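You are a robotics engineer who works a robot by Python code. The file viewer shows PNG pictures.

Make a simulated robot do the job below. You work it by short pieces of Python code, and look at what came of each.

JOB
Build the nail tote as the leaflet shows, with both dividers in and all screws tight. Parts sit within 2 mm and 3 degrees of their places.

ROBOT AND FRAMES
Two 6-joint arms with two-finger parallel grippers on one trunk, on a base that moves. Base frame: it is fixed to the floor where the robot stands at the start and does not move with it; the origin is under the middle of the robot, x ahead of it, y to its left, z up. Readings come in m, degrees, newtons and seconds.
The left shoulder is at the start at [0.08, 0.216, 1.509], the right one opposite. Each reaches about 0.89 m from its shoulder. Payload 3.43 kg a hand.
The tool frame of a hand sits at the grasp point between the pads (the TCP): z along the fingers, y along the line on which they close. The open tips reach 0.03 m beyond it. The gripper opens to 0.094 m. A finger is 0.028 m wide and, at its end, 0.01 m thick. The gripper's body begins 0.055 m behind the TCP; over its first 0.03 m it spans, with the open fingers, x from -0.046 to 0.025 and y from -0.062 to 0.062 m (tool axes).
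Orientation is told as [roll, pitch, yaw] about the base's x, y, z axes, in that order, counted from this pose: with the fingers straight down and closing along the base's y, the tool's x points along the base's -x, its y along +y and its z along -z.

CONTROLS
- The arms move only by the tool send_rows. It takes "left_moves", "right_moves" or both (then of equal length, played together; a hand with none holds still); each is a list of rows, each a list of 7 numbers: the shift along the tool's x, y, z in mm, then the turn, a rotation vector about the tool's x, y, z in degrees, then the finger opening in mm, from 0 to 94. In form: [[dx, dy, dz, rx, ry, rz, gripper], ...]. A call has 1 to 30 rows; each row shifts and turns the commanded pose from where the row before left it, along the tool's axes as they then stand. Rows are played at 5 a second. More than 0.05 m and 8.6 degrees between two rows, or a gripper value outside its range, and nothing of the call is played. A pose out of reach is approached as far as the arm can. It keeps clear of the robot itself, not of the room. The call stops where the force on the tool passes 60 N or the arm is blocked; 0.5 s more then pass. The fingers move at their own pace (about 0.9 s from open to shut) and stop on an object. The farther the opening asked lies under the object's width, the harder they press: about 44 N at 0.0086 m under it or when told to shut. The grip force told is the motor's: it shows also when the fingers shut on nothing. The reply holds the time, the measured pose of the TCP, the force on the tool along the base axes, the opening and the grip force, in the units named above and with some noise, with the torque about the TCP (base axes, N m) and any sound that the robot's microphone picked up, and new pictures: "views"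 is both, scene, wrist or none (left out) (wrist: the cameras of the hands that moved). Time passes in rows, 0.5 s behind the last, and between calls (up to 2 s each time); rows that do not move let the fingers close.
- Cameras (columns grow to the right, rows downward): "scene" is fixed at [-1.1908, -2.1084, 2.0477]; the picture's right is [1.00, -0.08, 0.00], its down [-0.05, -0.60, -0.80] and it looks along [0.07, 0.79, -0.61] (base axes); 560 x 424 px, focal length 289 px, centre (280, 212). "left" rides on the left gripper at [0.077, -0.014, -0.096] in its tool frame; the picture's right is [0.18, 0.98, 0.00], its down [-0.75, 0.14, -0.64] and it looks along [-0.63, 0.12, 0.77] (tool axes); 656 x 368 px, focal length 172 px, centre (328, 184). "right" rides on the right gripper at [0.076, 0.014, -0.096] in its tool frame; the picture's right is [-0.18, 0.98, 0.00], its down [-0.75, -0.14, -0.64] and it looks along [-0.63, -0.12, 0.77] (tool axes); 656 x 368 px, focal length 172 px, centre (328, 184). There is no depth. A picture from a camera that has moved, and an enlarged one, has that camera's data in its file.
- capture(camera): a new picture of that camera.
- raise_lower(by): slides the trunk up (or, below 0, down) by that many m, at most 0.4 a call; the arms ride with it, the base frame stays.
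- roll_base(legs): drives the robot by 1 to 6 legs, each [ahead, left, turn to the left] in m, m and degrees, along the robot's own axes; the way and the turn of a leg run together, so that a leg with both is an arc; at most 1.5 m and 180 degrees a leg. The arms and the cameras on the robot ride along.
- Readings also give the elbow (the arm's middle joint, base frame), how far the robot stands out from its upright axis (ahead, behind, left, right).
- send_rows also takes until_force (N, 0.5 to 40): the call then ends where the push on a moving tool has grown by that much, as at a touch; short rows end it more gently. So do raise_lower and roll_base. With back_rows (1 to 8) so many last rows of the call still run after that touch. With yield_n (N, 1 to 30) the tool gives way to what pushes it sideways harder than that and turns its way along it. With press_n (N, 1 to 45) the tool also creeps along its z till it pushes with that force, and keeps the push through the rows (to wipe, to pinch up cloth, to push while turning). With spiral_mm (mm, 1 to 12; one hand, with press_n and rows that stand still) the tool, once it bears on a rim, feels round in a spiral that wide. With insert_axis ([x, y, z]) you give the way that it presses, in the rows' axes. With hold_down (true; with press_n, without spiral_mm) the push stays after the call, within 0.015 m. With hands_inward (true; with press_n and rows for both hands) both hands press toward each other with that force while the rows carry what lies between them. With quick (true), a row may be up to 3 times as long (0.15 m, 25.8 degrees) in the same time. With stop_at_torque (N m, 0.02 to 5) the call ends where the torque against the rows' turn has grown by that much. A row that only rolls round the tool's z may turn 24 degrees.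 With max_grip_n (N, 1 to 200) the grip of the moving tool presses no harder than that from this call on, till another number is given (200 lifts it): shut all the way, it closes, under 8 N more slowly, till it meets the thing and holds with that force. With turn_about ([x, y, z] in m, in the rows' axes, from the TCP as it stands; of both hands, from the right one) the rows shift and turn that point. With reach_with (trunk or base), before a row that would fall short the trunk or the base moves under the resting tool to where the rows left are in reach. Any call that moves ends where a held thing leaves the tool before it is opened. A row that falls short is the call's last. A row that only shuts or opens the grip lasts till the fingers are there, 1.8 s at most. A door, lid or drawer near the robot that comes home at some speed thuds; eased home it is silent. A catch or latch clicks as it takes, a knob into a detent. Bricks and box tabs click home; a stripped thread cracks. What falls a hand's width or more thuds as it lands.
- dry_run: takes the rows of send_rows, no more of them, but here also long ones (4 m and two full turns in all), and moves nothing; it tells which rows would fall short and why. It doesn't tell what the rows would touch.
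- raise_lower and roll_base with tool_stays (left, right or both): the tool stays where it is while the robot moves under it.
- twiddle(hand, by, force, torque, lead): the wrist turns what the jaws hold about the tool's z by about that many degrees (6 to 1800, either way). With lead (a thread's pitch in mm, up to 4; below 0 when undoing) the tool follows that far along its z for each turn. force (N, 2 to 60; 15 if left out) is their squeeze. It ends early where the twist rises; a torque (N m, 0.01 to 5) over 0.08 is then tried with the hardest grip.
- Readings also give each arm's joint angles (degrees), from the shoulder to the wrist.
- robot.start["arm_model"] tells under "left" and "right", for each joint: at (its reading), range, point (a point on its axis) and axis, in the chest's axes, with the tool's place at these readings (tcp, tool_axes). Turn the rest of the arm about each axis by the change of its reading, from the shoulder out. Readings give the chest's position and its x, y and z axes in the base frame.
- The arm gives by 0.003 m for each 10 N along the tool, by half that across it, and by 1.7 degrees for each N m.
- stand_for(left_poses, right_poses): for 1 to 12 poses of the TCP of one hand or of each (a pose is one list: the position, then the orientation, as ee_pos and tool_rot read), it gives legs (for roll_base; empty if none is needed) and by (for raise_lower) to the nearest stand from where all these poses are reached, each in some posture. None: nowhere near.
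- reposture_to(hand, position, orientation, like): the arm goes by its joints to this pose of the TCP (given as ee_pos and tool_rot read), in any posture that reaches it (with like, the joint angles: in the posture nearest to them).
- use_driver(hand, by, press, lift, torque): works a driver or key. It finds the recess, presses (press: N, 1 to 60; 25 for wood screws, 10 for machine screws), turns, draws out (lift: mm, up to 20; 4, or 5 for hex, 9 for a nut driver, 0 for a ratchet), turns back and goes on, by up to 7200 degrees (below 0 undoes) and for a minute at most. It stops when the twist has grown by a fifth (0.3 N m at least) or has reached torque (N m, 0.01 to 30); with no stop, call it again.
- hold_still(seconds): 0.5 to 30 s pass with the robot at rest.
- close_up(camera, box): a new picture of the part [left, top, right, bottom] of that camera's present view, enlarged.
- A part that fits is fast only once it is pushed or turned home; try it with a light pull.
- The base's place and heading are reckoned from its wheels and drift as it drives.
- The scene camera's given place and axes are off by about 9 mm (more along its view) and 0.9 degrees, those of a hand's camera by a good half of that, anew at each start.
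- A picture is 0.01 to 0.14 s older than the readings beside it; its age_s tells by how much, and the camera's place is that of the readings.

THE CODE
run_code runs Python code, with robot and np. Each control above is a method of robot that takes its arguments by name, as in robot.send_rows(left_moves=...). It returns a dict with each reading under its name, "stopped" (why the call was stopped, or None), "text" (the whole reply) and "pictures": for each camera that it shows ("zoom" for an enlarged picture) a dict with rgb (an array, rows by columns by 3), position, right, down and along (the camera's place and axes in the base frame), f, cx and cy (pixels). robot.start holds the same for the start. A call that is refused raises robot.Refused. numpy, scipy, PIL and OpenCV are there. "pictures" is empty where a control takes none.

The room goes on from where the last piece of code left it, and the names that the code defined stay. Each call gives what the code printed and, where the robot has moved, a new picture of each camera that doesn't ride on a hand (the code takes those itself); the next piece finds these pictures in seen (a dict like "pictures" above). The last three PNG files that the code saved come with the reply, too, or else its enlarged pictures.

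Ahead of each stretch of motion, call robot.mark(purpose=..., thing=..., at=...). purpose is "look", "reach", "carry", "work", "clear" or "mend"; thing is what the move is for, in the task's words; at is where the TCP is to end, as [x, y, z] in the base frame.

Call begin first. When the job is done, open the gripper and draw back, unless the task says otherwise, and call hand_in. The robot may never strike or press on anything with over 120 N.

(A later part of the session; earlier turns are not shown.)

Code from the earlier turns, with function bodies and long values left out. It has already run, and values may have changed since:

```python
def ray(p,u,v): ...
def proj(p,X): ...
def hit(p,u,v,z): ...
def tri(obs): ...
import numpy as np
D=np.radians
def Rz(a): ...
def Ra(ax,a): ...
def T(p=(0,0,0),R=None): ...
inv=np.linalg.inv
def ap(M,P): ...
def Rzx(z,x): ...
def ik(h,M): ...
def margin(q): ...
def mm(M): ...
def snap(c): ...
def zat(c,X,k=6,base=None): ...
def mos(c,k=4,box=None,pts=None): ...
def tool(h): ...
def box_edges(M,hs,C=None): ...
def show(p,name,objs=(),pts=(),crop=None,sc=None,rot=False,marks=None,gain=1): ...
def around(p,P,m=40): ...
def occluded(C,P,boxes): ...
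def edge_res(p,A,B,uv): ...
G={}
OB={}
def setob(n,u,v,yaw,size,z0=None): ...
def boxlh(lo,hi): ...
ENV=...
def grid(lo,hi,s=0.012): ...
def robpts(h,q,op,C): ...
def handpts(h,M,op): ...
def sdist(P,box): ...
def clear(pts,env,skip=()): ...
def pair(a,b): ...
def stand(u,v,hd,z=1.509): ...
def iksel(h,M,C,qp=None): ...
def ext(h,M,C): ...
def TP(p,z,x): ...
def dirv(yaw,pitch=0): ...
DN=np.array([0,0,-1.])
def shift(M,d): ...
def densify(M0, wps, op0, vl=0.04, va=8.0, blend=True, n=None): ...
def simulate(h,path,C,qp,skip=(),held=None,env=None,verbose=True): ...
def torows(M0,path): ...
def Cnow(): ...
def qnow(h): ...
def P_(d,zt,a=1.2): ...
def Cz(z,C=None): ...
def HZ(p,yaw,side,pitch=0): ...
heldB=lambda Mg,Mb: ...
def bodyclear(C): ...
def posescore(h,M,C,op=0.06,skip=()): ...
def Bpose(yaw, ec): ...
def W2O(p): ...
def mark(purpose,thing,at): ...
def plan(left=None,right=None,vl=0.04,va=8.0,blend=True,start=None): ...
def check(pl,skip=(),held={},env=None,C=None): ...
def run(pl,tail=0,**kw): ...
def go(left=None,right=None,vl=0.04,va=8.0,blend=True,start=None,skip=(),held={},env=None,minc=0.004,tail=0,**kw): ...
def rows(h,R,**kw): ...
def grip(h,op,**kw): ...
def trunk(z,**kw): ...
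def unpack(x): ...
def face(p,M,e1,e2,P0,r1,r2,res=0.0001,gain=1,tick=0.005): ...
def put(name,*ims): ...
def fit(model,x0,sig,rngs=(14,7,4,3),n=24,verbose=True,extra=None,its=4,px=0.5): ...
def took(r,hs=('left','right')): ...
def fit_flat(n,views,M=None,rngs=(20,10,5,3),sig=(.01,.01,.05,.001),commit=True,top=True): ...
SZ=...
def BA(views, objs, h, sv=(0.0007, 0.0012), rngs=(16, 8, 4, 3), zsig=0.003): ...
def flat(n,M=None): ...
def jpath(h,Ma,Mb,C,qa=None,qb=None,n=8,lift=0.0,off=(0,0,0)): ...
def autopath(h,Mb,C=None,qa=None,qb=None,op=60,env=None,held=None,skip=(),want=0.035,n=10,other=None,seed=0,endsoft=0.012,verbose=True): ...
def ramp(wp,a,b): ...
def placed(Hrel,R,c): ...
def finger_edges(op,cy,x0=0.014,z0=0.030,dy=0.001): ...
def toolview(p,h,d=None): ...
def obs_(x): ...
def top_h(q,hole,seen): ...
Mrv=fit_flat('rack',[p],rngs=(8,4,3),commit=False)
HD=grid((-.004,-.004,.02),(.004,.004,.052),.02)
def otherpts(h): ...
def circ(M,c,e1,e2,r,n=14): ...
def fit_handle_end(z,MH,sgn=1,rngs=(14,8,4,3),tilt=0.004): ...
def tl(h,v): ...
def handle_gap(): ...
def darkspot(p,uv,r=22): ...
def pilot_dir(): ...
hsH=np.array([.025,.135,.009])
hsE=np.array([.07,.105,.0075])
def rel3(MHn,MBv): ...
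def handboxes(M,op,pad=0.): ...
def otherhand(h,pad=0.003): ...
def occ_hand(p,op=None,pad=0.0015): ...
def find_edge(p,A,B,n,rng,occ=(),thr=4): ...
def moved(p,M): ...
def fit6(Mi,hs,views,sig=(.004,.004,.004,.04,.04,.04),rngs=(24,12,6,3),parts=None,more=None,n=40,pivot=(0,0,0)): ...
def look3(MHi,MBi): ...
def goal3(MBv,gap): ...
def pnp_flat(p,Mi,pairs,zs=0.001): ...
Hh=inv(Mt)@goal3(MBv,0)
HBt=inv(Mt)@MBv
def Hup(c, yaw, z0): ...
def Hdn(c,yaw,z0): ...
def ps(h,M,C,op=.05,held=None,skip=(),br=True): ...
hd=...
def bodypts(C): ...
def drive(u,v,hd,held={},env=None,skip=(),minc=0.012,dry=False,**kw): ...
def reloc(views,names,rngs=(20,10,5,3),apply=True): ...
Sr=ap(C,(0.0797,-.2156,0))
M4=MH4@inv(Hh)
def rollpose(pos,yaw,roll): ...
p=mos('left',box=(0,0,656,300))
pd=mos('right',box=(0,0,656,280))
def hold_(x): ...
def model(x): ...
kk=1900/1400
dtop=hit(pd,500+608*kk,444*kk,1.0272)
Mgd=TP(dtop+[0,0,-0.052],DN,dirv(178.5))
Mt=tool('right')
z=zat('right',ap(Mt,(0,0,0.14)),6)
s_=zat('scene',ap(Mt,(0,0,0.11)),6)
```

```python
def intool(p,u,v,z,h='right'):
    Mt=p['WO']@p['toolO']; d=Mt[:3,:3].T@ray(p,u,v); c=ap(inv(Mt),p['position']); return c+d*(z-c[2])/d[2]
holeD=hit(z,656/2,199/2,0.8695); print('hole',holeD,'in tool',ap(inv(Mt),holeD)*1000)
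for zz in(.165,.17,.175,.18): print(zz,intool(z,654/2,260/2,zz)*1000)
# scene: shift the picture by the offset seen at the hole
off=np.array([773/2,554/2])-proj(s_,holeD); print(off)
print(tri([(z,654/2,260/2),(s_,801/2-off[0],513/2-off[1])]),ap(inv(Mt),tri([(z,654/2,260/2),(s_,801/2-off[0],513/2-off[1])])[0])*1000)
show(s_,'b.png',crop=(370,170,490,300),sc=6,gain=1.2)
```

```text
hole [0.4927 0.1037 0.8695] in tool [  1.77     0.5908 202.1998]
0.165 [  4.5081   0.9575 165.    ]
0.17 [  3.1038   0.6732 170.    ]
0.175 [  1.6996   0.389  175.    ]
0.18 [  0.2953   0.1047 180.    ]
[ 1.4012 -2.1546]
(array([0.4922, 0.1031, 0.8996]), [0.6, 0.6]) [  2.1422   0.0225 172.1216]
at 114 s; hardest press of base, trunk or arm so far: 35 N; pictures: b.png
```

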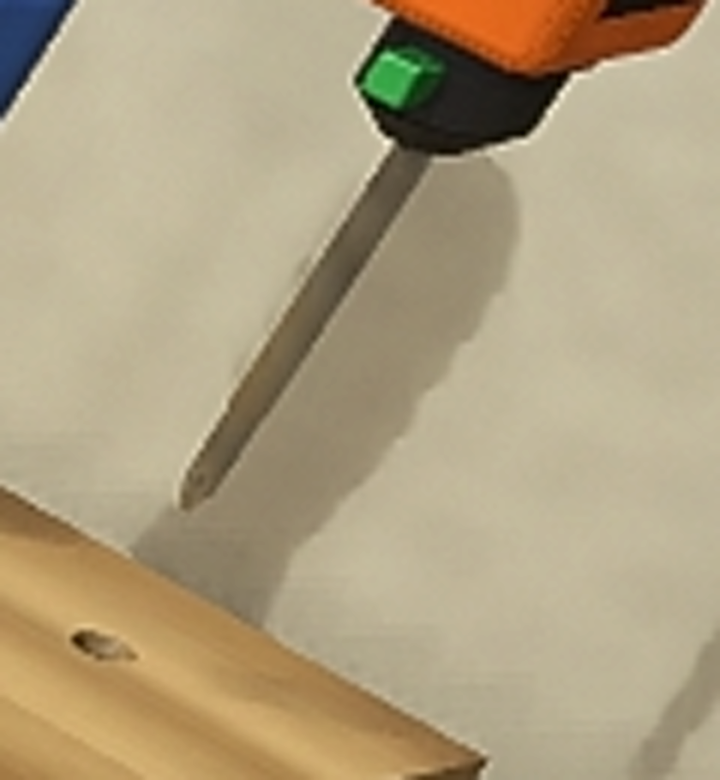

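```python
TIP=np.array([0.0013,0.0003,0.172])
OB['holder_hole']=None; del OB['holder_hole']; G['holehole']=ap(inv(OB['holder'][0]),holeD)
HDR=np.vstack([grid((-.02,-.02,0),(.02,.02,.065),.02),np.linspace((0,0,.07),TIP,8)])
def tipto(P,R): return T(np.array(P)-R@TIP,R)
Mr_,hr=OB['rack']; head=ap(Mr_,(.015,-.075,hr[2]+0.010)); print(head)
Rs=Rzx(DN,dirv(160))
Msp=tipto(head+[0,0,0.014],Rs)
ENV['drv']=boxlh((0.49,0.10,0.80),(0.495,0.105,0.81))
mark('reach','screw',tipto(head,Rs))
go(left=[shift(M4,(0,0,0.0))],right=[tipto((0.40,0.095,0.915),Rzx(DN,dirv(175))),tipto((0.15,0.105,0.89),Rs),Msp],held={'right':HDR},vl=0.045)
p=mos('right',box=(160,0,490,180)); p['occ']=occ_hand(p)+[(tool('right')@T((0,0,.01)),np.array([.023,.022,.08])),(tool('right')@T((0,0,.13)),np.array([.005,.005,.045]))]
Mrv=fit_flat('rack',[p],rngs=(12,6,3),commit=False); Mt=tool('right')
hd=ap(Mrv,(.015,-.075,hr[2]+0.010)); print('head in tool',ap(inv(Mt),hd)*1000)
z=zat('right',hd,6); show(z,'a.png',pts=[hd,ap(Mt,TIP)],crop=(200,100,460,260),sc=4)
```

```text
[0.0798 0.1068 0.841 ]
left 11 rows; margin 38.6 (0, array([ -7., -17., 108., -72., -34.,  74.])) max step 2 ext 0.511 clear (0.0242, ('body', 'leaf'), 1) end q [ -6. -15.  96. -88. -31.  93.]
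right 11 rows; margin -4.2 (7, array([  50.,    3.,  117.,    0., -119.,  -31.])) max step 13 ext 0.626 clear (0.005, ('held', 'rack'), 10) end q [  64.   -8.  121.    0. -113.  -44.]
   arms apart (0.3109, ('upper', 'upper'), 10)
Traceback (most recent call last):
  File "code82", line 11, in <module>
    go(left=[shift(M4,(0,0,0.0))],right=[tipto((0.40,0.095,0.915),Rzx(DN,dirv(175))),tipto((0.15,0.105,0.89),Rs),Msp],held={'right':HDR},vl=0.045)
    ~~^^^^^^^^^^^^^^^^^^^^^^^^^^^^^^^^^^^^^^^^^^^^^^^^^^^^^^^^^^^^^^^^^^^^^^^^^^^^^^^^^^^^^^^^^^^^^^^^^^^^^^^^^^^^^^^^^^^^^^^^^^^^^^^^^^^^^^^^^^^^
RuntimeError: plan not safe
at 114 s; hardest press of base, trunk or arm so far: 35 N; pictures: none, as the robot has not moved
```

```python
C=Cnow()
for a,b in[(-.015,.045),(.015,.045),(-.015,-.015),(.015,-.015),(-.015,-.075),(.015,-.075)]:
    hd=ap(Mr_,(a,b,hr[2]+0.010)); print(np.round(hd,3),[np.round(iksel('right',tipto(hd+[0,0,h],Rs),C,qnow('right'))[[0,1,2,4]]).tolist() for h in(0,.02,.036)])
for zt in(0.84,0.88,0.92,0.97,1.02,1.07,1.10,1.14):
    o=[]
    for d_ in(.15,.2,.25,.3,.35,.4,.45,.5,.55,.58,.61,.64,.66):
        q=iksel('right',tipto((Sr[0]+d_,Sr[1],zt),Rs),C,qnow('right')); o.append(None if q is None else int(q[4]))
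    print(zt,o)
Mt=tool('right')
for a,b in[(-.015,.045),(.015,.045),(-.015,-.015)]:
    hd=ap(Mr_,(a,b,hr[2]+0.010))
    print(robot.dry_run(right_moves=torows(Mt,[(tipto((0.36,0.13,0.88),Rzx(dirv(-30,-80),dirv(175))),0),(tipto(hd+[0.06,-0.03,0.03],Rzx(dirv(-40,-82),dirv(150))),0),(tipto(hd+[0,0,0.005],Rzx(DN,dirv(140))),0),(tipto(hd+[0,0,0.036],Rzx(DN,dirv(140))),0)]))['text'])
```

```text
[0.05  0.227 0.841] [[56.0, -29.0, 134.0, -105.0], [56.0, -28.0, 137.0, -109.0], [56.0, -28.0, 140.0, -112.0]]
[0.08  0.227 0.841] [[48.0, -26.0, 132.0, -106.0], [48.0, -25.0, 135.0, -110.0], [48.0, -24.0, 138.0, -113.0]]
[0.05  0.167 0.841] [[64.0, -20.0, 128.0, -108.0], [64.0, -19.0, 131.0, -112.0], [64.0, -18.0, 134.0, -115.0]]
[0.08  0.167 0.841] [[58.0, -17.0, 126.0, -109.0], [58.0, -17.0, 129.0, -113.0], [58.0, -16.0, 132.0, -116.0]]
[0.05  0.107 0.841] [[70.0, -11.0, 121.0, -110.0], [70.0, -10.0, 124.0, -114.0], [70.0, -9.0, 126.0, -117.0]]
[0.08  0.107 0.841] [[64.0, -9.0, 119.0, -110.0], [64.0, -8.0, 122.0, -114.0], [64.0, -7.0, 124.0, -117.0]]
0.84 [-102, -106, -109, -109, -109, -108, -105, -101, -94, -89, -79, None, None]
0.88 [-110, -114, -116, -117, -116, -114, -111, -107, -101, -97, -90, None, None]
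0.92 [-119, -123, -125, -125, -124, -121, -118, -114, -108, -103, -97, -88, None]
0.97 [-132, -135, -136, -135, -133, -130, -126, -121, -115, -111, -105, -98, -88]
1.02 [-148, -149, -148, -145, -142, -138, -134, -128, -122, -118, -112, -105, -99]
1.07 [-167, -164, -160, -156, -151, -146, -141, -135, -128, -124, -118, -112, -106]
1.1 [-179, -173, -167, -162, -157, -151, -145, -139, -132, -127, -122, -115, -109]
1.14 [-194, -184, -177, -170, -163, -157, -150, -144, -136, -131, -126, -119, -113]
right hand would fall short: row 2, 3, 4 (row 2: the arm would meet the robot's body; short by 0.077 m and 8.0 degrees; no clear posture reaches the last pose from here; it does with the base 0.0 m ahead and -0.2 to the left; with reach_with the robot looks for a place from which the rows are in reach)
right hand would fall short: row 2, 3, 4 (row 2: the arm would meet the robot's body; short by 0.049 m and 5.0 degrees; no clear posture reaches the last pose from here; it does with the base -0.071 m ahead and -0.071 to the left; with reach_with the robot looks for a place from which the rows are in reach)
right hand would fall short: row 2, 3, 4 (row 2: the arm would meet the robot's body; short by 0.045 m and 5.0 degrees; no clear posture reaches the last pose from here; it does with the base 0.0 m ahead and 0.2 to the left; with reach_with the robot looks for a place from which the rows are in reach)
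at 114 s; hardest press of base, trunk or arm so far: 35 N; pictures: scene
```

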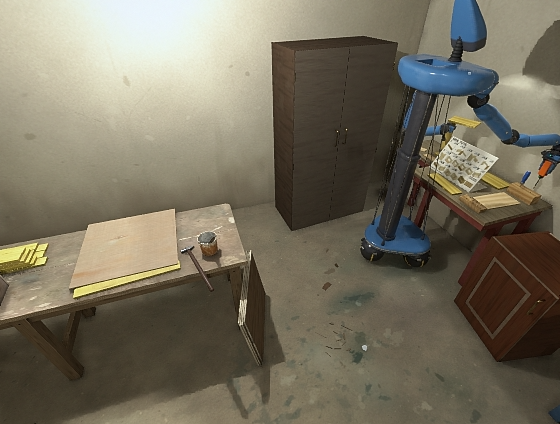

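```python
def leanR(P,deg,xd=160):
    a=np.degrees(np.arctan2(P[1]-Sr[1],P[0]-Sr[0])); return Rzx(dirv(a,-90+deg),dirv(xd))
def lt(P,deg,xd=160): return tipto(P,leanR(P,deg,xd))
Msp=tipto(head+[0,0,0.010],Rs)
wpR=[lt((0.41,0.095,0.90),3,175),lt((0.27,0.10,0.885),6,168),lt((0.13,0.105,0.872),4),Msp]
pl=plan(left=[M4],right=wpR,vl=0.045); check(pl,held={'right':HDR})
print(robot.dry_run(right_moves=torows(Mt,pl[1]['right']+[(tipto(head,Rs),0),(tipto(head+[0,0,.02],Rs),0),(lt(head+[0,0,.04],4),0)]))['text'])
```

```text
left 11 rows; margin 38.6 (0, array([ -7., -17., 108., -72., -34.,  74.])) max step 2 ext 0.511 clear (0.0242, ('body', 'leaf'), 1) end q [ -6. -15.  96. -88. -31.  93.]
right 11 rows; margin 3.0 (10, array([  64.,   -8.,  120.,    0., -112.,  -44.])) max step 14 ext 0.625 clear (0.001, ('held', 'rack'), 10) end q [  64.   -8.  120.    0. -112.  -44.]
   arms apart (0.3099, ('upper', 'upper'), 10)
every row is in reach
at 114 s; hardest press of base, trunk or arm so far: 35 N; pictures: scene
```

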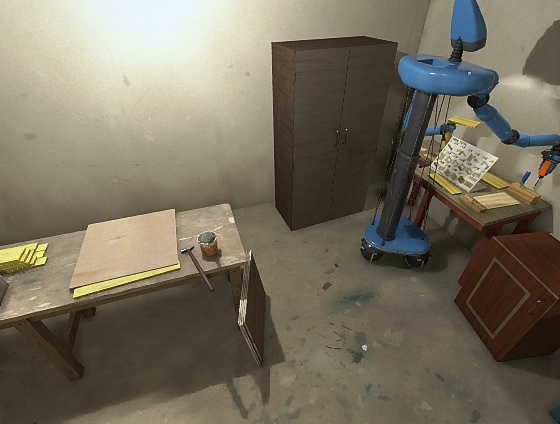

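```python
run(pl)
def drvocc(p): M=p['WO']@p['toolO']; return occ_hand(p)+[(M@T((0,0,.012)),np.array([.024,.022,.072])),(M@T((0.001,0,.13)),np.array([.0045,.0045,.044]))]
p=mos('right',box=(160,0,490,180)); p['occ']=drvocc(p)
Mrv=fit_flat('rack',[p],rngs=(12,6,3),commit=False); Mt=tool('right')
hd=ap(Mrv,(.015,-.075,hr[2]+0.010)); print('head in tool',ap(inv(Mt),hd)*1000, 'lean',Mt[:2,2])
z=zat('right',hd,6); show(z,'a.png',pts=[hd,ap(Mt,TIP)],crop=(200,100,460,260),sc=4)
```

```text
t 116.4 stopped: None | chest z 1.5081
   left tcp [ 385.9  857.1 1034.3] F [-0.   0.4 -3.7] Tq [0.12 0.16 0.01] w 49.4 g 43.2 q [ -6. -15.  96. -87. -31.  92.]
   right tcp [  79.8  104.1 1022.9] F [-0.7 -0.3 -2.8] Tq [ 0.02  0.05 -0.02] w 46.2 g 43.6 q [  64.   -8.  120.   -0. -112.  -44.]
fit n 75 median px 0.04 inliers 1.00
rack [ 64.4  182.64 814.83   0.     0.    -0.04] moved [-0.5   0.83  0.06 -0.69] sd [0.03 0.04 0.03 0.1 ]
head in tool [  1.3252   3.788  182.5786] lean [-0.0025 -0.0027]
at 116 s; hardest press of base, trunk or arm so far: 35 N; pictures: scene, a.png
```

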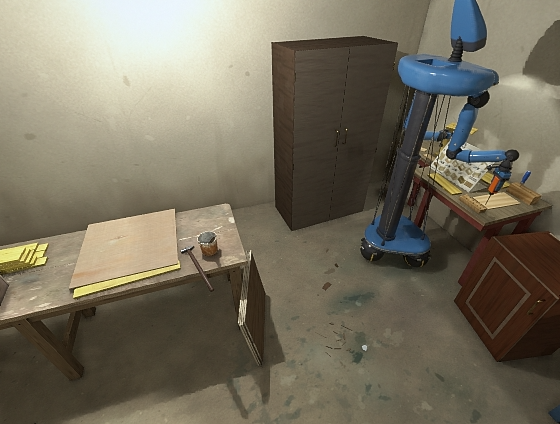

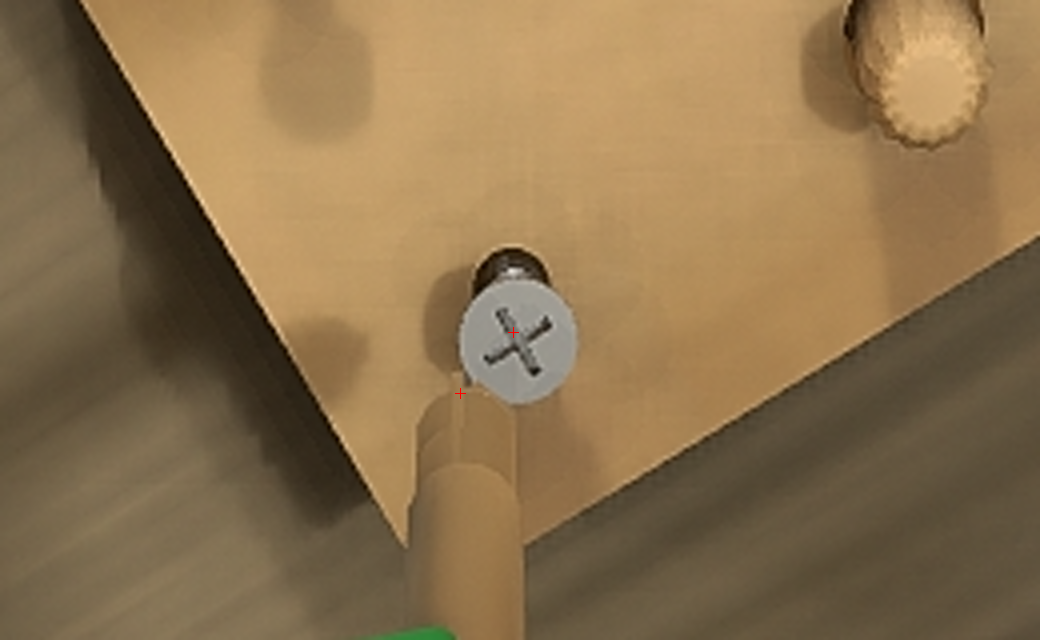

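```python
mark('work','screw',tipto(head,Rs))
r=robot.send_rows(right_moves=[[-0.5,3.6,5.0,0,0,0,0]],left_moves=[[float(a) for a in np.r_[tl('left',(0,0,-3.5)),0,0,0,0]]]); took(r)
r=robot.use_driver(hand='right',by=90,press=6,lift=20); took(r,['right'])
Mt=tool('right'); z=zat('right',ap(Mt,TIP),6); show(z,'a.png',pts=[ap(Mt,TIP)],crop=(200,80,460,260),sc=4)
s_=zat('scene',ap(Mt,TIP),8); show(s_,'b.png')
```

```text
t 117.6 stopped: None | chest z 1.5073
   left tcp [ 385.   856.9 1031.4] F [0.3 0.8 3.2] Tq [ 0.27 -0.17  0.04] w 49.4 g 43.5 q [ -6. -15.  96. -89. -31.  93.]
   right tcp [  81.5  106.9 1018.5] F [-1.2 -0.3 -3.6] Tq [-0.01  0.   -0.01] w 46.2 g 43.8 q [  64.   -9.  120.   -0. -111.  -44.]
t 158.8 stopped: None | chest z 1.5073
   right tcp [  83.   105.1 1041.1] F [ 0.2 -0.1 -2.2] Tq [-0.03 -0.    0.01] w 46.2 g 43.6 q [  64.   -7.  123.    0. -115.   22.]
   > turned: 0.0
at 159 s; hardest press of base, trunk or arm so far: 35 N; pictures: scene, a.png, b.png
```

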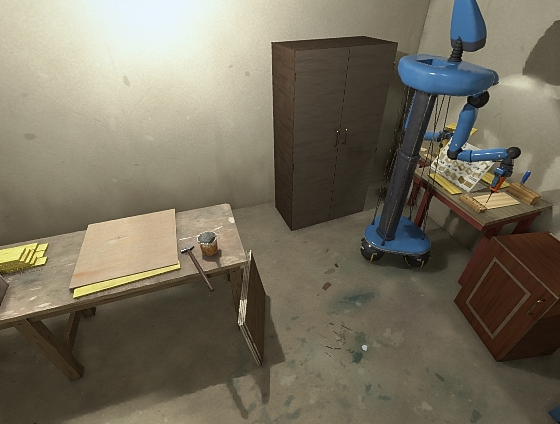

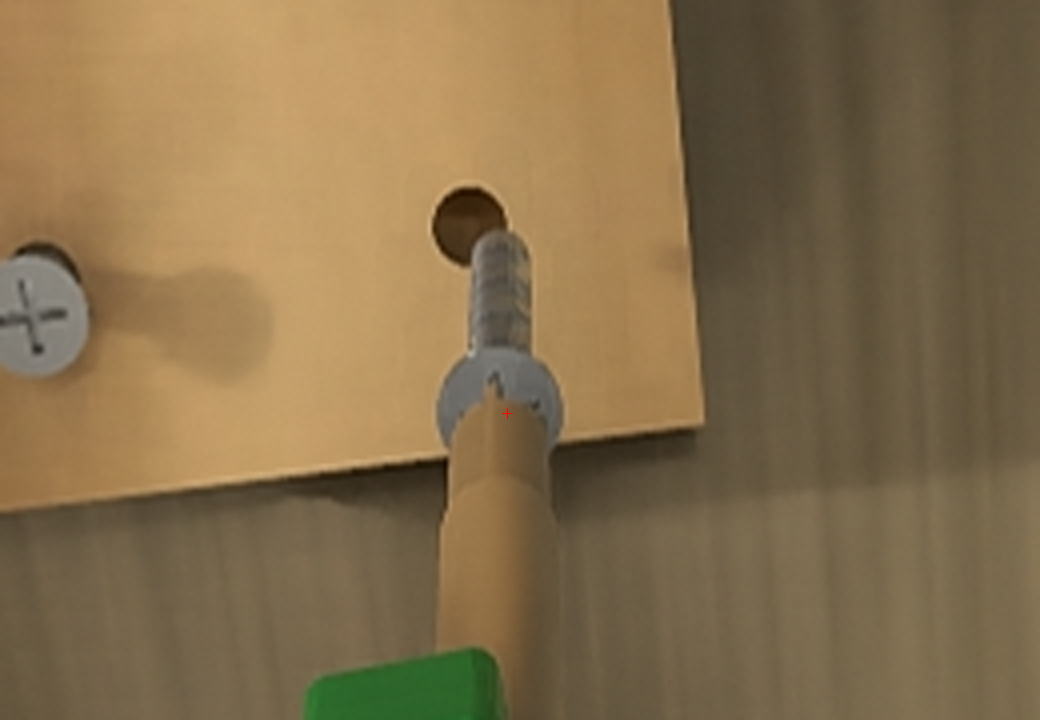

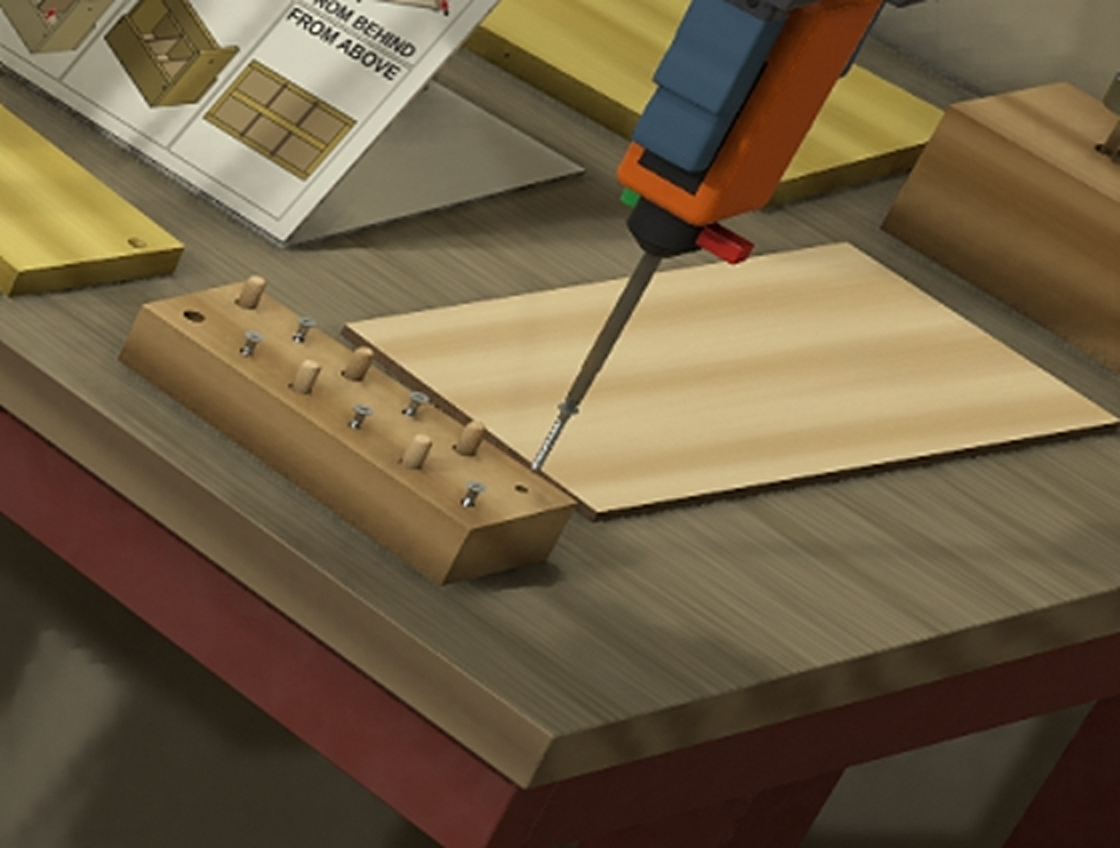

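```python
for zz in(.198,.2,.202): print(intool(z,200+500/4,80+246/4,zz)*1000)
STIP=np.array([0.0015,0.0,0.200]); HSC=np.vstack([HDR,[STIP]])
def stipto(P,R): return T(np.array(P)-R@STIP,R)
ML_=tool('left'); MBt=ML_@HBt; MHt=ML_@Hh
sh=ap(MBt,(0,-.067,-.0075)); print('screw hole',sh,np.hypot(*(sh-Sr)[:2]),'B normal',MBt[:3,2])
az=np.degrees(np.arctan2(*(sh-Sr)[1::-1]))
Rt=Rzx(DN,dirv(az+180)); Mv=stipto(sh+[0,0,0.012],Rt); print(np.round(iksel('right',Mv,Cnow(),qnow('right'))))
E5={**ENV,'B':(MBt,hsE)}
wp=autopath('right',Mv,env=E5,op=46,held=HSC,other=otherpts('left'),n=14,endsoft=0.02)
pl=plan(right=wp,vl=0.042); S=check(pl,held={'right':HSC},env=E5,skip=[('held','rack')])
print([(np.round(ap(M,STIP),2).tolist(),int(np.degrees(np.arccos(min(1,-M[2,2]))))) for M,_ in pl[1]['right'][::2]])
print(robot.dry_run(right_moves=torows(pl[0]['right'],pl[1]['right'])[:30])['text'])
```

```text
[  4.4896   0.3041 198.    ]
[  3.9906   0.1987 200.    ]
[  3.4917   0.0933 202.    ]
screw hole [0.4101 0.8556 1.098 ] 0.6676328463320071 B normal [ 0.0051  0.005  -1.    ]
[ -47.   74.   35.   -0. -109.    0.]
autopath cost 2.712 [  3. -14.  13.   8.   9.  -5.  -9.   1.  -2.  -2.   3.  -4.] ends -0.009 0.012
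right 28 rows; margin 0.6 (0, array([  61.,   -7.,  122.,    0., -114.,   21.])) max step 5 ext 0.671 clear (-0.0034, ('held', 'B'), 25) end q [ -47.   74.   35.   -0. -109.    0.]
   arms apart (0.0615, ('fing', 'held'), 26)
[([0.1, 0.11, 0.84], 0), ([0.18, 0.11, 0.84], 4), ([0.26, 0.13, 0.84], 7), ([0.35, 0.18, 0.84], 9), ([0.42, 0.24, 0.85], 11), ([0.47, 0.31, 0.86], 11), ([0.51, 0.38, 0.89], 10), ([0.53, 0.44, 0.92], 9), ([0.54, 0.52, 0.95], 7), ([0.54, 0.59, 0.98], 6), ([0.52, 0.66, 1.01], 4), ([0.5, 0.72, 1.04], 3), ([0.46, 0.78, 1.07], 1), ([0.42, 0.84, 1.1], 0)]
every row is in reach
at 159 s; hardest press of base, trunk or arm so far: 35 N; pictures: scene
```

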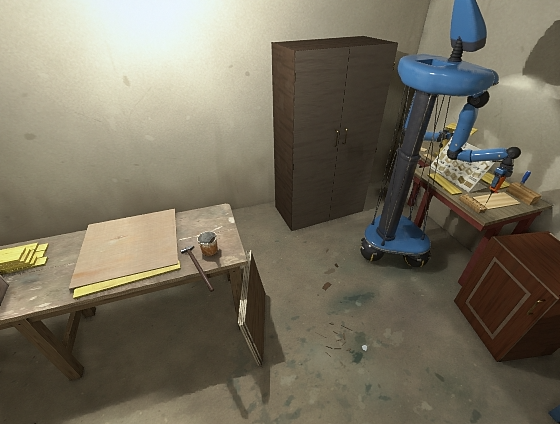

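```python
import inspect
import types
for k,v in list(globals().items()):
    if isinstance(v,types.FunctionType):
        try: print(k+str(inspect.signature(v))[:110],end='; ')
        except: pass
print()
print(list(G.keys())); print(list(ENV.keys())); print(list(OB.keys()))
print(np.round(tool('right'),4)); print(np.round(tool('left'),4)); print(np.round(Cnow(),4))
```

```text
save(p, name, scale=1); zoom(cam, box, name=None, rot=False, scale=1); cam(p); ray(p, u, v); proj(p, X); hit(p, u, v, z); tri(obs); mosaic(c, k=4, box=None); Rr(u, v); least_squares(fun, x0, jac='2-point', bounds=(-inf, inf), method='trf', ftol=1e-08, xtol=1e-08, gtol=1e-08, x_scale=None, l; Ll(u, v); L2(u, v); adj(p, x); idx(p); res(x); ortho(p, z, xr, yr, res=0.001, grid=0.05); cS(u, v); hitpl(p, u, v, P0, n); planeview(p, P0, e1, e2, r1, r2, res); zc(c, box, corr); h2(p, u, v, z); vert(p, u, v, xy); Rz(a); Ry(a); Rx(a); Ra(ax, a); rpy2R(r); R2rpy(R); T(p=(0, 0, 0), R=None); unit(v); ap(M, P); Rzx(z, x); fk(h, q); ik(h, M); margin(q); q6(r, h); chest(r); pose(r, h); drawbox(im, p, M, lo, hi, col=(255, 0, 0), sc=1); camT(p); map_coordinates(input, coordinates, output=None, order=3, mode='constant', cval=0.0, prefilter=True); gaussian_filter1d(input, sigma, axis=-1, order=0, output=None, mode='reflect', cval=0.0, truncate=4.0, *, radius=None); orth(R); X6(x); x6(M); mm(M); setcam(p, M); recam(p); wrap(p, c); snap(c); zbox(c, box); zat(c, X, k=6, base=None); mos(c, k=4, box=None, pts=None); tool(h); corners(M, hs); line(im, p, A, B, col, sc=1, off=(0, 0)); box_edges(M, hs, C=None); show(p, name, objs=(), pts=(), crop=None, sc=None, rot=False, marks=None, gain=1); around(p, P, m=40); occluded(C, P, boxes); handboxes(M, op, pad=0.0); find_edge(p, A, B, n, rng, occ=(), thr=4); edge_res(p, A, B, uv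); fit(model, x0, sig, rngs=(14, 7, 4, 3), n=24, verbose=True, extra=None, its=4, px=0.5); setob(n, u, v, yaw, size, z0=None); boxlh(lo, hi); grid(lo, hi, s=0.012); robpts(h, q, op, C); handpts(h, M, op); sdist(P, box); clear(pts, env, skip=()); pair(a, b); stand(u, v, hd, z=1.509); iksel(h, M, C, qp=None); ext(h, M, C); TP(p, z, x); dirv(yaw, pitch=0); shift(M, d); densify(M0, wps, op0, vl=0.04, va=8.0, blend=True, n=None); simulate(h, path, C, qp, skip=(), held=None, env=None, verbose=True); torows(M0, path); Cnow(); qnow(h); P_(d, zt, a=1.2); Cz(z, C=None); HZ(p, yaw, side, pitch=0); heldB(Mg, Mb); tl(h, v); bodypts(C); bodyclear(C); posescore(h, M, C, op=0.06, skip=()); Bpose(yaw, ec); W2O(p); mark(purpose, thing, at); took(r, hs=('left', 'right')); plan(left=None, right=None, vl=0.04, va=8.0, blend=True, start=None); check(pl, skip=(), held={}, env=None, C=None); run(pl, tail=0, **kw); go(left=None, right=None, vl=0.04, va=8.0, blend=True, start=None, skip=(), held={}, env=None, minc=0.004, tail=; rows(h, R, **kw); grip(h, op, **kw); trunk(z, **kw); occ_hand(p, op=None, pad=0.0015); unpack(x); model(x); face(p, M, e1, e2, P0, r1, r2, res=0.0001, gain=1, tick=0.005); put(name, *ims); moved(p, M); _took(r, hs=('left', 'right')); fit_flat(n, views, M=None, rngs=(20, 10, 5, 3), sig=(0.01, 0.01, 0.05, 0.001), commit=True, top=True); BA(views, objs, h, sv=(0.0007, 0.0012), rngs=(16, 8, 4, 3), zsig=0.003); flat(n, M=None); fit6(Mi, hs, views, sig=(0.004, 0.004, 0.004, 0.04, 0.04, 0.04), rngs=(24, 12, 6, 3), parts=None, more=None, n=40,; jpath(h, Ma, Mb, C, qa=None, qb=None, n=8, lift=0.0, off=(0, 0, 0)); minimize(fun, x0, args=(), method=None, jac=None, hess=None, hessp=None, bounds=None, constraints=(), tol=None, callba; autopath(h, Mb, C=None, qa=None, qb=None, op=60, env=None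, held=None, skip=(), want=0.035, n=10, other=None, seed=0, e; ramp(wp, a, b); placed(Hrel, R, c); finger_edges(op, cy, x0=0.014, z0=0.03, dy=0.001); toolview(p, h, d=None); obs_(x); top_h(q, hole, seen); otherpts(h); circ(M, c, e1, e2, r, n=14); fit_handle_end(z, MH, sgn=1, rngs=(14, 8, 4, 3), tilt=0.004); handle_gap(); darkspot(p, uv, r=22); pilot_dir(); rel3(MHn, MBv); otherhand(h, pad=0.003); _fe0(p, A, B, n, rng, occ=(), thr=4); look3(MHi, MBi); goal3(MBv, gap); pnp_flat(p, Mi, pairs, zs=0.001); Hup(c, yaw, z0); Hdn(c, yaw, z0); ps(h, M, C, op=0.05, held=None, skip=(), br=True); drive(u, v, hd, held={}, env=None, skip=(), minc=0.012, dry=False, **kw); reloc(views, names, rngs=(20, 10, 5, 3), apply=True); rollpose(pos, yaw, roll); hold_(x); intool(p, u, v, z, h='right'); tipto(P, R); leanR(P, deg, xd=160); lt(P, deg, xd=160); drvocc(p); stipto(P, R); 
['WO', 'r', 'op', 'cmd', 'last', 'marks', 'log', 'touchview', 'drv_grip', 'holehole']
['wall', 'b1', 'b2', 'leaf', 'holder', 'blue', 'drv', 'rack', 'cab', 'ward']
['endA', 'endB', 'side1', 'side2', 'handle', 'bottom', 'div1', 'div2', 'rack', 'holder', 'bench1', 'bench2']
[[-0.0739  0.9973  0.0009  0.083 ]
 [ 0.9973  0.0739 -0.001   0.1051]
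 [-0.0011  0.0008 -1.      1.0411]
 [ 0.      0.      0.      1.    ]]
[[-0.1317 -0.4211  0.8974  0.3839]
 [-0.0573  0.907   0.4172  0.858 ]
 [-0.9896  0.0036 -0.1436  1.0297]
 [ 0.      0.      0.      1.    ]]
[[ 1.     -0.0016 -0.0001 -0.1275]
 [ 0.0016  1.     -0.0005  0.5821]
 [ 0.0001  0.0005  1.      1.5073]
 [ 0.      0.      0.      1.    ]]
at 159 s; hardest press of base, trunk or arm so far: 35 N; pictures: none, as the robot has not moved
```

```python
ps_=snap('scene'); pl_=snap('left'); pr_=snap('right')
show(ps_,'a.png',sc=2); show(pl_,'b.png',sc=2); show(pr_,'c.png',sc=2)
import inspect
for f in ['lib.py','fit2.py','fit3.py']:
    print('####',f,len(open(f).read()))
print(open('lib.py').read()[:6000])
print(HD.shape,HD.min(0),HD.max(0),HSC if np.size(HSC)<40 else (HSC.shape,HSC.min(0),HSC.max(0)),SZ)
```

```text
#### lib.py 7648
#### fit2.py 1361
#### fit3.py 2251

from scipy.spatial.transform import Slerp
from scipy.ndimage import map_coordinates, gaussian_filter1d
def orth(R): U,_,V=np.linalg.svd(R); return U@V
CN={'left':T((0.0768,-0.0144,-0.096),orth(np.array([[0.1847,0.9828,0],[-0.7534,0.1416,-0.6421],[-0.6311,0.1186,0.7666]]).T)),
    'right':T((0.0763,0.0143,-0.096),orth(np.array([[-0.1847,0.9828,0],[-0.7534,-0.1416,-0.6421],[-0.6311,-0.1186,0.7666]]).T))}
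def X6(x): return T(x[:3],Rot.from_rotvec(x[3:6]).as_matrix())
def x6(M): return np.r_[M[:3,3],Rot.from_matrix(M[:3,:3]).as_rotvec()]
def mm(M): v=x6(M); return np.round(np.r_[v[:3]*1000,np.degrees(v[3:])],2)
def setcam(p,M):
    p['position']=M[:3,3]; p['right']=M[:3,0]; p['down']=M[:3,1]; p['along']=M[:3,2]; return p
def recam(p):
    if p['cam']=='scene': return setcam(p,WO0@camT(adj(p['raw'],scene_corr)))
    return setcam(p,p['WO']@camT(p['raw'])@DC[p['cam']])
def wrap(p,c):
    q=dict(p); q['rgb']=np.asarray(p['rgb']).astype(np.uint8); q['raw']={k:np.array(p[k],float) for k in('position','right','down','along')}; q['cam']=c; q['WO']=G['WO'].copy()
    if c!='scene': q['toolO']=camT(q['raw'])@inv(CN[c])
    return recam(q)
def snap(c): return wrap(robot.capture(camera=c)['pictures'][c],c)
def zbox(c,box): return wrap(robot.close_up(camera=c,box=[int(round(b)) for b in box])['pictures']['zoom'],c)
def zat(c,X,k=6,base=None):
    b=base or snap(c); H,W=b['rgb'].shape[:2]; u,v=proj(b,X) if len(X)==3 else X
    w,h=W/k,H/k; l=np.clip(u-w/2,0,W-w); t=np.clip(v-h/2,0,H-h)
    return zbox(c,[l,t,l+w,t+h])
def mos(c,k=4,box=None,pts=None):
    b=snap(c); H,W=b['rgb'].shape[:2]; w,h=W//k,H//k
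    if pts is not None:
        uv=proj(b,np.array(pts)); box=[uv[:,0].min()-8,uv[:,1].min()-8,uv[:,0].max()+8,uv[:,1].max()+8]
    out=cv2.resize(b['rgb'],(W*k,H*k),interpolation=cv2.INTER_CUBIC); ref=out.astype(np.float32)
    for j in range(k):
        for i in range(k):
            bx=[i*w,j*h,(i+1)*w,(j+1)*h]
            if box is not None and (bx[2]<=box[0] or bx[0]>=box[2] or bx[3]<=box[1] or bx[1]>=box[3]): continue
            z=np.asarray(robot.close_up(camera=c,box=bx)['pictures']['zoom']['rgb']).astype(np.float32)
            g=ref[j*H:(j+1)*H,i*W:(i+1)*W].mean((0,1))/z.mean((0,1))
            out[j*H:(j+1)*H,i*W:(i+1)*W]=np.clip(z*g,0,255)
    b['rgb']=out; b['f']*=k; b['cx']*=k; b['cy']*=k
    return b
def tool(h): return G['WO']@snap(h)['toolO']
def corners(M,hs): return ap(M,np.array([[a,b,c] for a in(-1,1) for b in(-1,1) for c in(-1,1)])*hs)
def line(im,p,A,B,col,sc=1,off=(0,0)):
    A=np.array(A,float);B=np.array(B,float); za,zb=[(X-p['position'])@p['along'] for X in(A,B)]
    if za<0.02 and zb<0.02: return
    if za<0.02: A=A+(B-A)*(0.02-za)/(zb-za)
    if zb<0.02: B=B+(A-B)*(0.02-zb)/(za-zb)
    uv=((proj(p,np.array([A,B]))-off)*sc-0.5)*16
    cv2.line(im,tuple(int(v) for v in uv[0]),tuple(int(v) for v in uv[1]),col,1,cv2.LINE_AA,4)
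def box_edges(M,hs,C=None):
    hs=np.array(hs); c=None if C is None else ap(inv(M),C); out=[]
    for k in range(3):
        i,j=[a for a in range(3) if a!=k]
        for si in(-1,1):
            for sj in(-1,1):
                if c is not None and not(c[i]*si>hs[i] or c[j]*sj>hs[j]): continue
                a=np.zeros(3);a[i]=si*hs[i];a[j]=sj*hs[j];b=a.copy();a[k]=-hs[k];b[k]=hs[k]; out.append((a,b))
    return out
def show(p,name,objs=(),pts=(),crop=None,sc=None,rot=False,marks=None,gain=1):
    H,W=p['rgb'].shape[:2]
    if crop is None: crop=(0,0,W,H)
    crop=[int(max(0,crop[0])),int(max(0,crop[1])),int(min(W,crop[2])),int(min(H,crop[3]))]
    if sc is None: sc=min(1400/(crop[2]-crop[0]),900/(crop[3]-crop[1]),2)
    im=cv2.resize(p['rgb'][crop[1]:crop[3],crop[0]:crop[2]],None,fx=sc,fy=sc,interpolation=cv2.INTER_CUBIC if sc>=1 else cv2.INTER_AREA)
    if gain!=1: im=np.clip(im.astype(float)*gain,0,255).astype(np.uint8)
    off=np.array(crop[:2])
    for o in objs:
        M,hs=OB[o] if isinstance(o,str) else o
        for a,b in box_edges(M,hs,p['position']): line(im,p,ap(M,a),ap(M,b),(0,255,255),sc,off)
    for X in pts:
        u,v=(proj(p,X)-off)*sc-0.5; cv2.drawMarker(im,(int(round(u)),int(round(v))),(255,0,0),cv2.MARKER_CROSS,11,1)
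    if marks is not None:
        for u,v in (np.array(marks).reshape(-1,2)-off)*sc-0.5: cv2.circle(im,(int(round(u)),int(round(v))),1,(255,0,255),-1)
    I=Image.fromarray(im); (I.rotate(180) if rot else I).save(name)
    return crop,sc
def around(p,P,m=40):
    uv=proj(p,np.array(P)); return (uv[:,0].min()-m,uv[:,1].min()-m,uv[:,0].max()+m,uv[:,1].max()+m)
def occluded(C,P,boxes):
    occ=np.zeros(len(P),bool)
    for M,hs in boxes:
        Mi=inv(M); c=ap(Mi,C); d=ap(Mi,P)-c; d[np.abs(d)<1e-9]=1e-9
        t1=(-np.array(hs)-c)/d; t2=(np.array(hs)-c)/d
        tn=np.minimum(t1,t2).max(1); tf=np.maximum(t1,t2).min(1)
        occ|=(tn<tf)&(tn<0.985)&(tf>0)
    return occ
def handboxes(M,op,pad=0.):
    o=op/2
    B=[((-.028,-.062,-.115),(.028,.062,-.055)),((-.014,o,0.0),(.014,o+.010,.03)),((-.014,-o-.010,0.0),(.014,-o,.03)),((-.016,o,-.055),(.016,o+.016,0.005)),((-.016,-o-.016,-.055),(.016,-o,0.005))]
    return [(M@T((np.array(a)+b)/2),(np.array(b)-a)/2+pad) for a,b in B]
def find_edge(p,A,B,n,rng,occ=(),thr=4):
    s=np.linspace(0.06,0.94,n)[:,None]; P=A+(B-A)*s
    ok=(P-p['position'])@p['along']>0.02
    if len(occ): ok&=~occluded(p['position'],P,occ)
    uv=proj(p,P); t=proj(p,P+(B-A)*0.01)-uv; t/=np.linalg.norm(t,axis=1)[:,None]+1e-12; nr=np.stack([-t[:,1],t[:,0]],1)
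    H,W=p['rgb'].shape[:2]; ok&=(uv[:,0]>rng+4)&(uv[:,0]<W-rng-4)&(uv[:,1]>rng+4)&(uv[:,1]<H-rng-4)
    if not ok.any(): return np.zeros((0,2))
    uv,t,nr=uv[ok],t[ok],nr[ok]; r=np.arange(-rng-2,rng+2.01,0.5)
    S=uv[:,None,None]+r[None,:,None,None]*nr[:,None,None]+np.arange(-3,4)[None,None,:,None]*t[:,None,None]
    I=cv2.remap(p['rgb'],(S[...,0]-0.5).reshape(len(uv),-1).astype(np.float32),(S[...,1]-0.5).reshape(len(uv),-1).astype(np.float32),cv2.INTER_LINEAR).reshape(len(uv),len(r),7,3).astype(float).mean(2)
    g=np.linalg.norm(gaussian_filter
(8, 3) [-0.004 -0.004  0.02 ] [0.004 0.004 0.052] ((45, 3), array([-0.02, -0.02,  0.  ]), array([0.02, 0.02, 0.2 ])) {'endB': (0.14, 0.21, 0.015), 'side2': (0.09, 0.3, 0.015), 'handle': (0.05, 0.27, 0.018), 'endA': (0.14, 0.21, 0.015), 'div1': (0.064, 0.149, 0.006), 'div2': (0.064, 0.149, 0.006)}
at 159 s; hardest press of base, trunk or arm so far: 35 N; pictures: a.png, b.png, c.png
```

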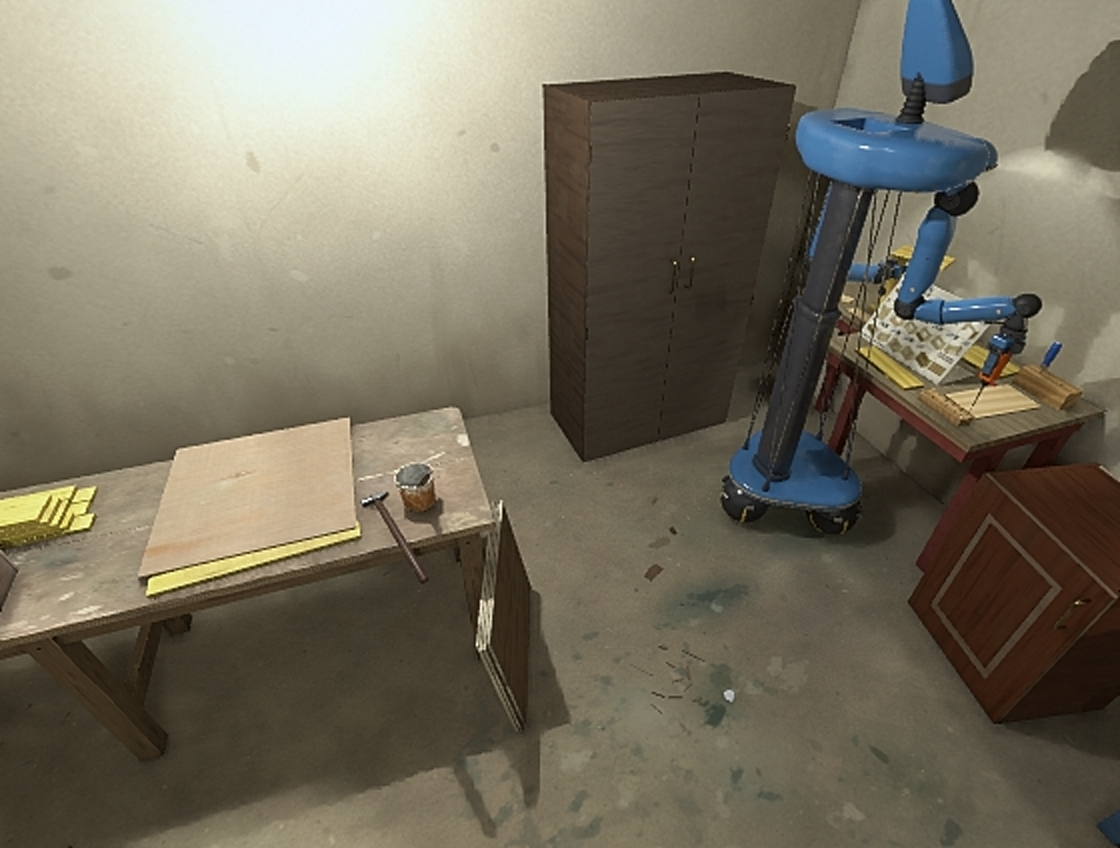

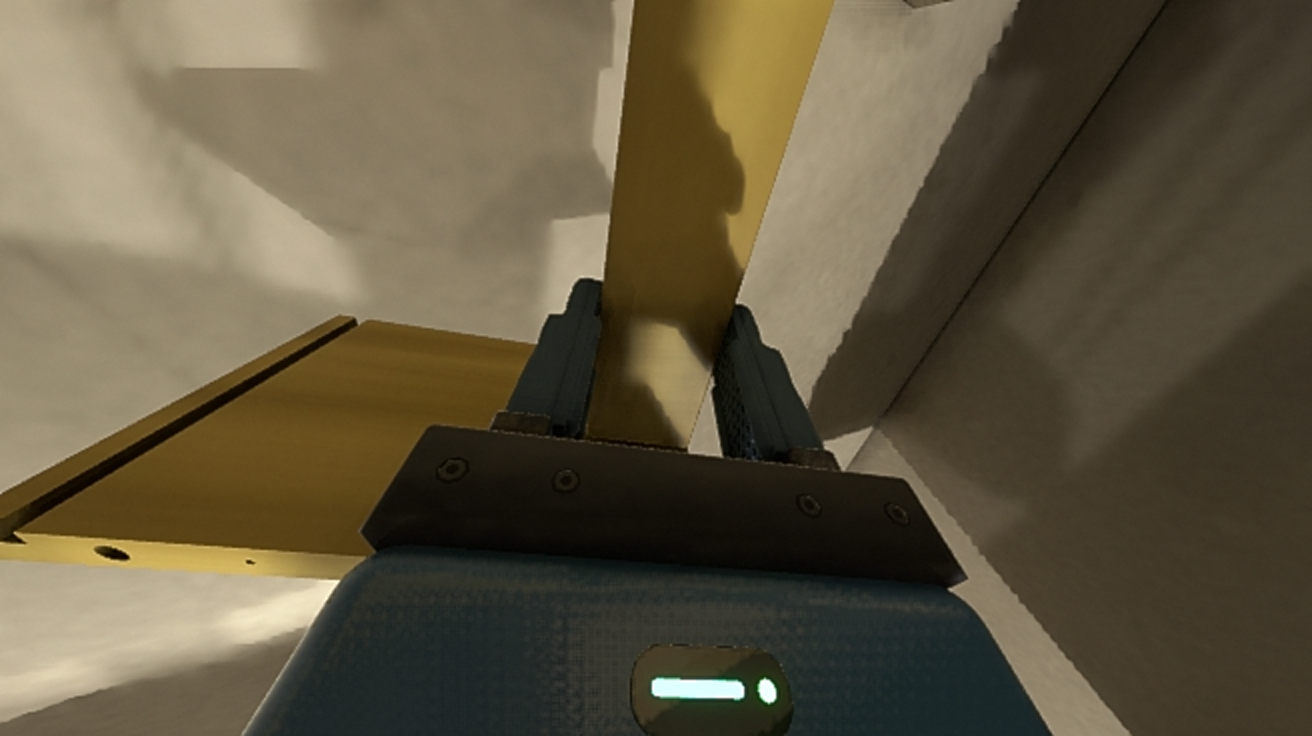

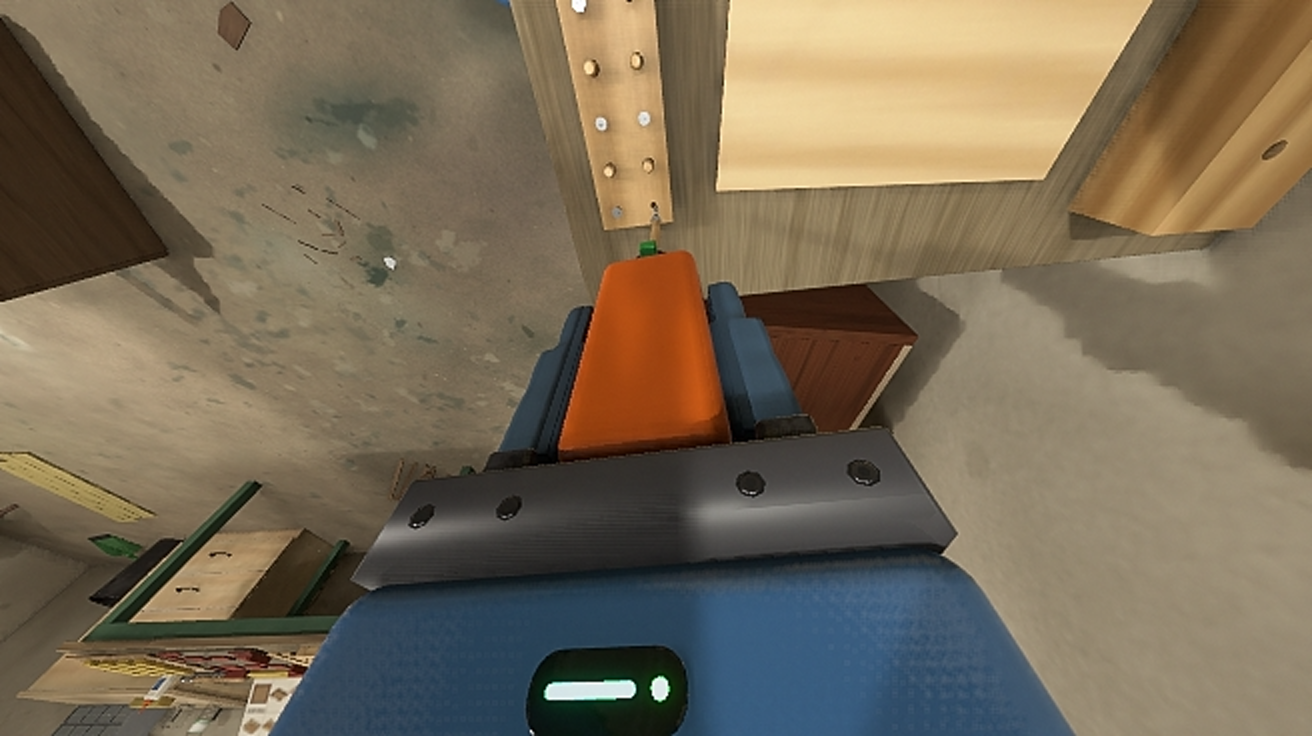

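```python
print(np.round(Mv,3),sh,Sr)
ML=tool('left'); MBn=ML@HBt; MHn=ML@Hh
print(np.round(MBn,4)); print(np.round(MHn,4)); print(hsE,hsH)
print(np.round(leanR(np.array([0.3,0.2,1.]),10),3))
print([ (np.round(q),round(margin(q))) for q in ik('right',inv(Cnow())@Mv)])
envB=dict(ENV); envB['B']=(MBn,np.array(hsE)); envB['H']=(MHn,np.array(hsH))
C=Cnow()
def polar(az,r,z): return np.array([Sr[0]+r*np.cos(D(az)),Sr[1]+r*np.sin(D(az)),z])
def leanpose(az,r,z,lean,xd):
    R=Ra(dirv(az-90),lean)@Rzx(DN,dirv(xd))
    return T(polar(az,r,z)-R@STIP,R)
cur=ap(tool('right'),STIP); d=cur[:2]-Sr[:2]; print('cur',np.degrees(np.arctan2(d[1],d[0])),np.hypot(*d),cur)
d=sh[:2]-Sr[:2]; print('sh',np.degrees(np.arctan2(d[1],d[0])),np.hypot(*d))
print(leanpose(0,0.5,1,10,90)[:3,2])
for z in (0.9,0.95,1.0,1.05,1.09,1.12,1.14):
    s=''
    for r in (0.35,0.4,0.45,0.5,0.55,0.6,0.63,0.66):
        best=None
        for lean in range(0,40):
            q=iksel('right',leanpose(0,r,z,lean,90),C,np.array([0,30,70,0,-110,0.]))
            if q is not None and margin(q)>0.5: best=lean;break
        s+=' %4s'%best
    print(z,s)
```

```text
[[-0.683 -0.73   0.     0.411]
 [-0.73   0.683  0.     0.857]
 [ 0.     0.    -1.     1.31 ]
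 [ 0.     0.     0.     1.   ]] [0.4101 0.8556 1.098 ] [-0.0462  0.3681  1.5089]
[[ 0.9064  0.4223  0.0051  0.4384]
 [ 0.4223 -0.9065  0.005   0.7949]
 [ 0.0067 -0.0023 -1.      1.0903]
 [ 0.      0.      0.      1.    ]]
[[ 0.4223 -0.0051 -0.9064  0.4053]
 [-0.9065 -0.005  -0.4223  0.8681]
 [-0.0023  1.     -0.0067  0.948 ]
 [ 0.      0.      0.      1.    ]]
[0.07   0.105  0.0075] [0.025 0.135 0.009]
[[-0.927  0.342  0.156]
 [ 0.334  0.94  -0.076]
 [-0.173 -0.018 -0.985]]
[(array([ -47.,   74.,   35.,   -0., -109.,    0.]), 6), (array([ -47.,   74.,   35.,  180.,  109., -180.]), -16), (array([ 133., -107.,   35.,  180.,  -72.,    0.]), -41), (array([ 133., -107.,   35.,   -0.,   72., -180.]), -41)]
cur -63.723459775279665 0.29188165800091714 [0.083  0.1064 0.8411]
sh 46.89266706794407 0.6676328463320071
[ 0.1736  0.     -0.9848]
0.9    12   11    9    3    0    0    0    2
0.95    19   19   18   16   10    0    0    0
1.0  None None   26   25   21   14    0    0
1.05  None None None   32   30   25   21    0
1.09  None None None None   36   32   29    0
1.12  None None None None None   37   34    0
1.14  None None None None None None   37   33
at 159 s; hardest press of base, trunk or arm so far: 35 N; pictures: none, as the robot has not moved
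```

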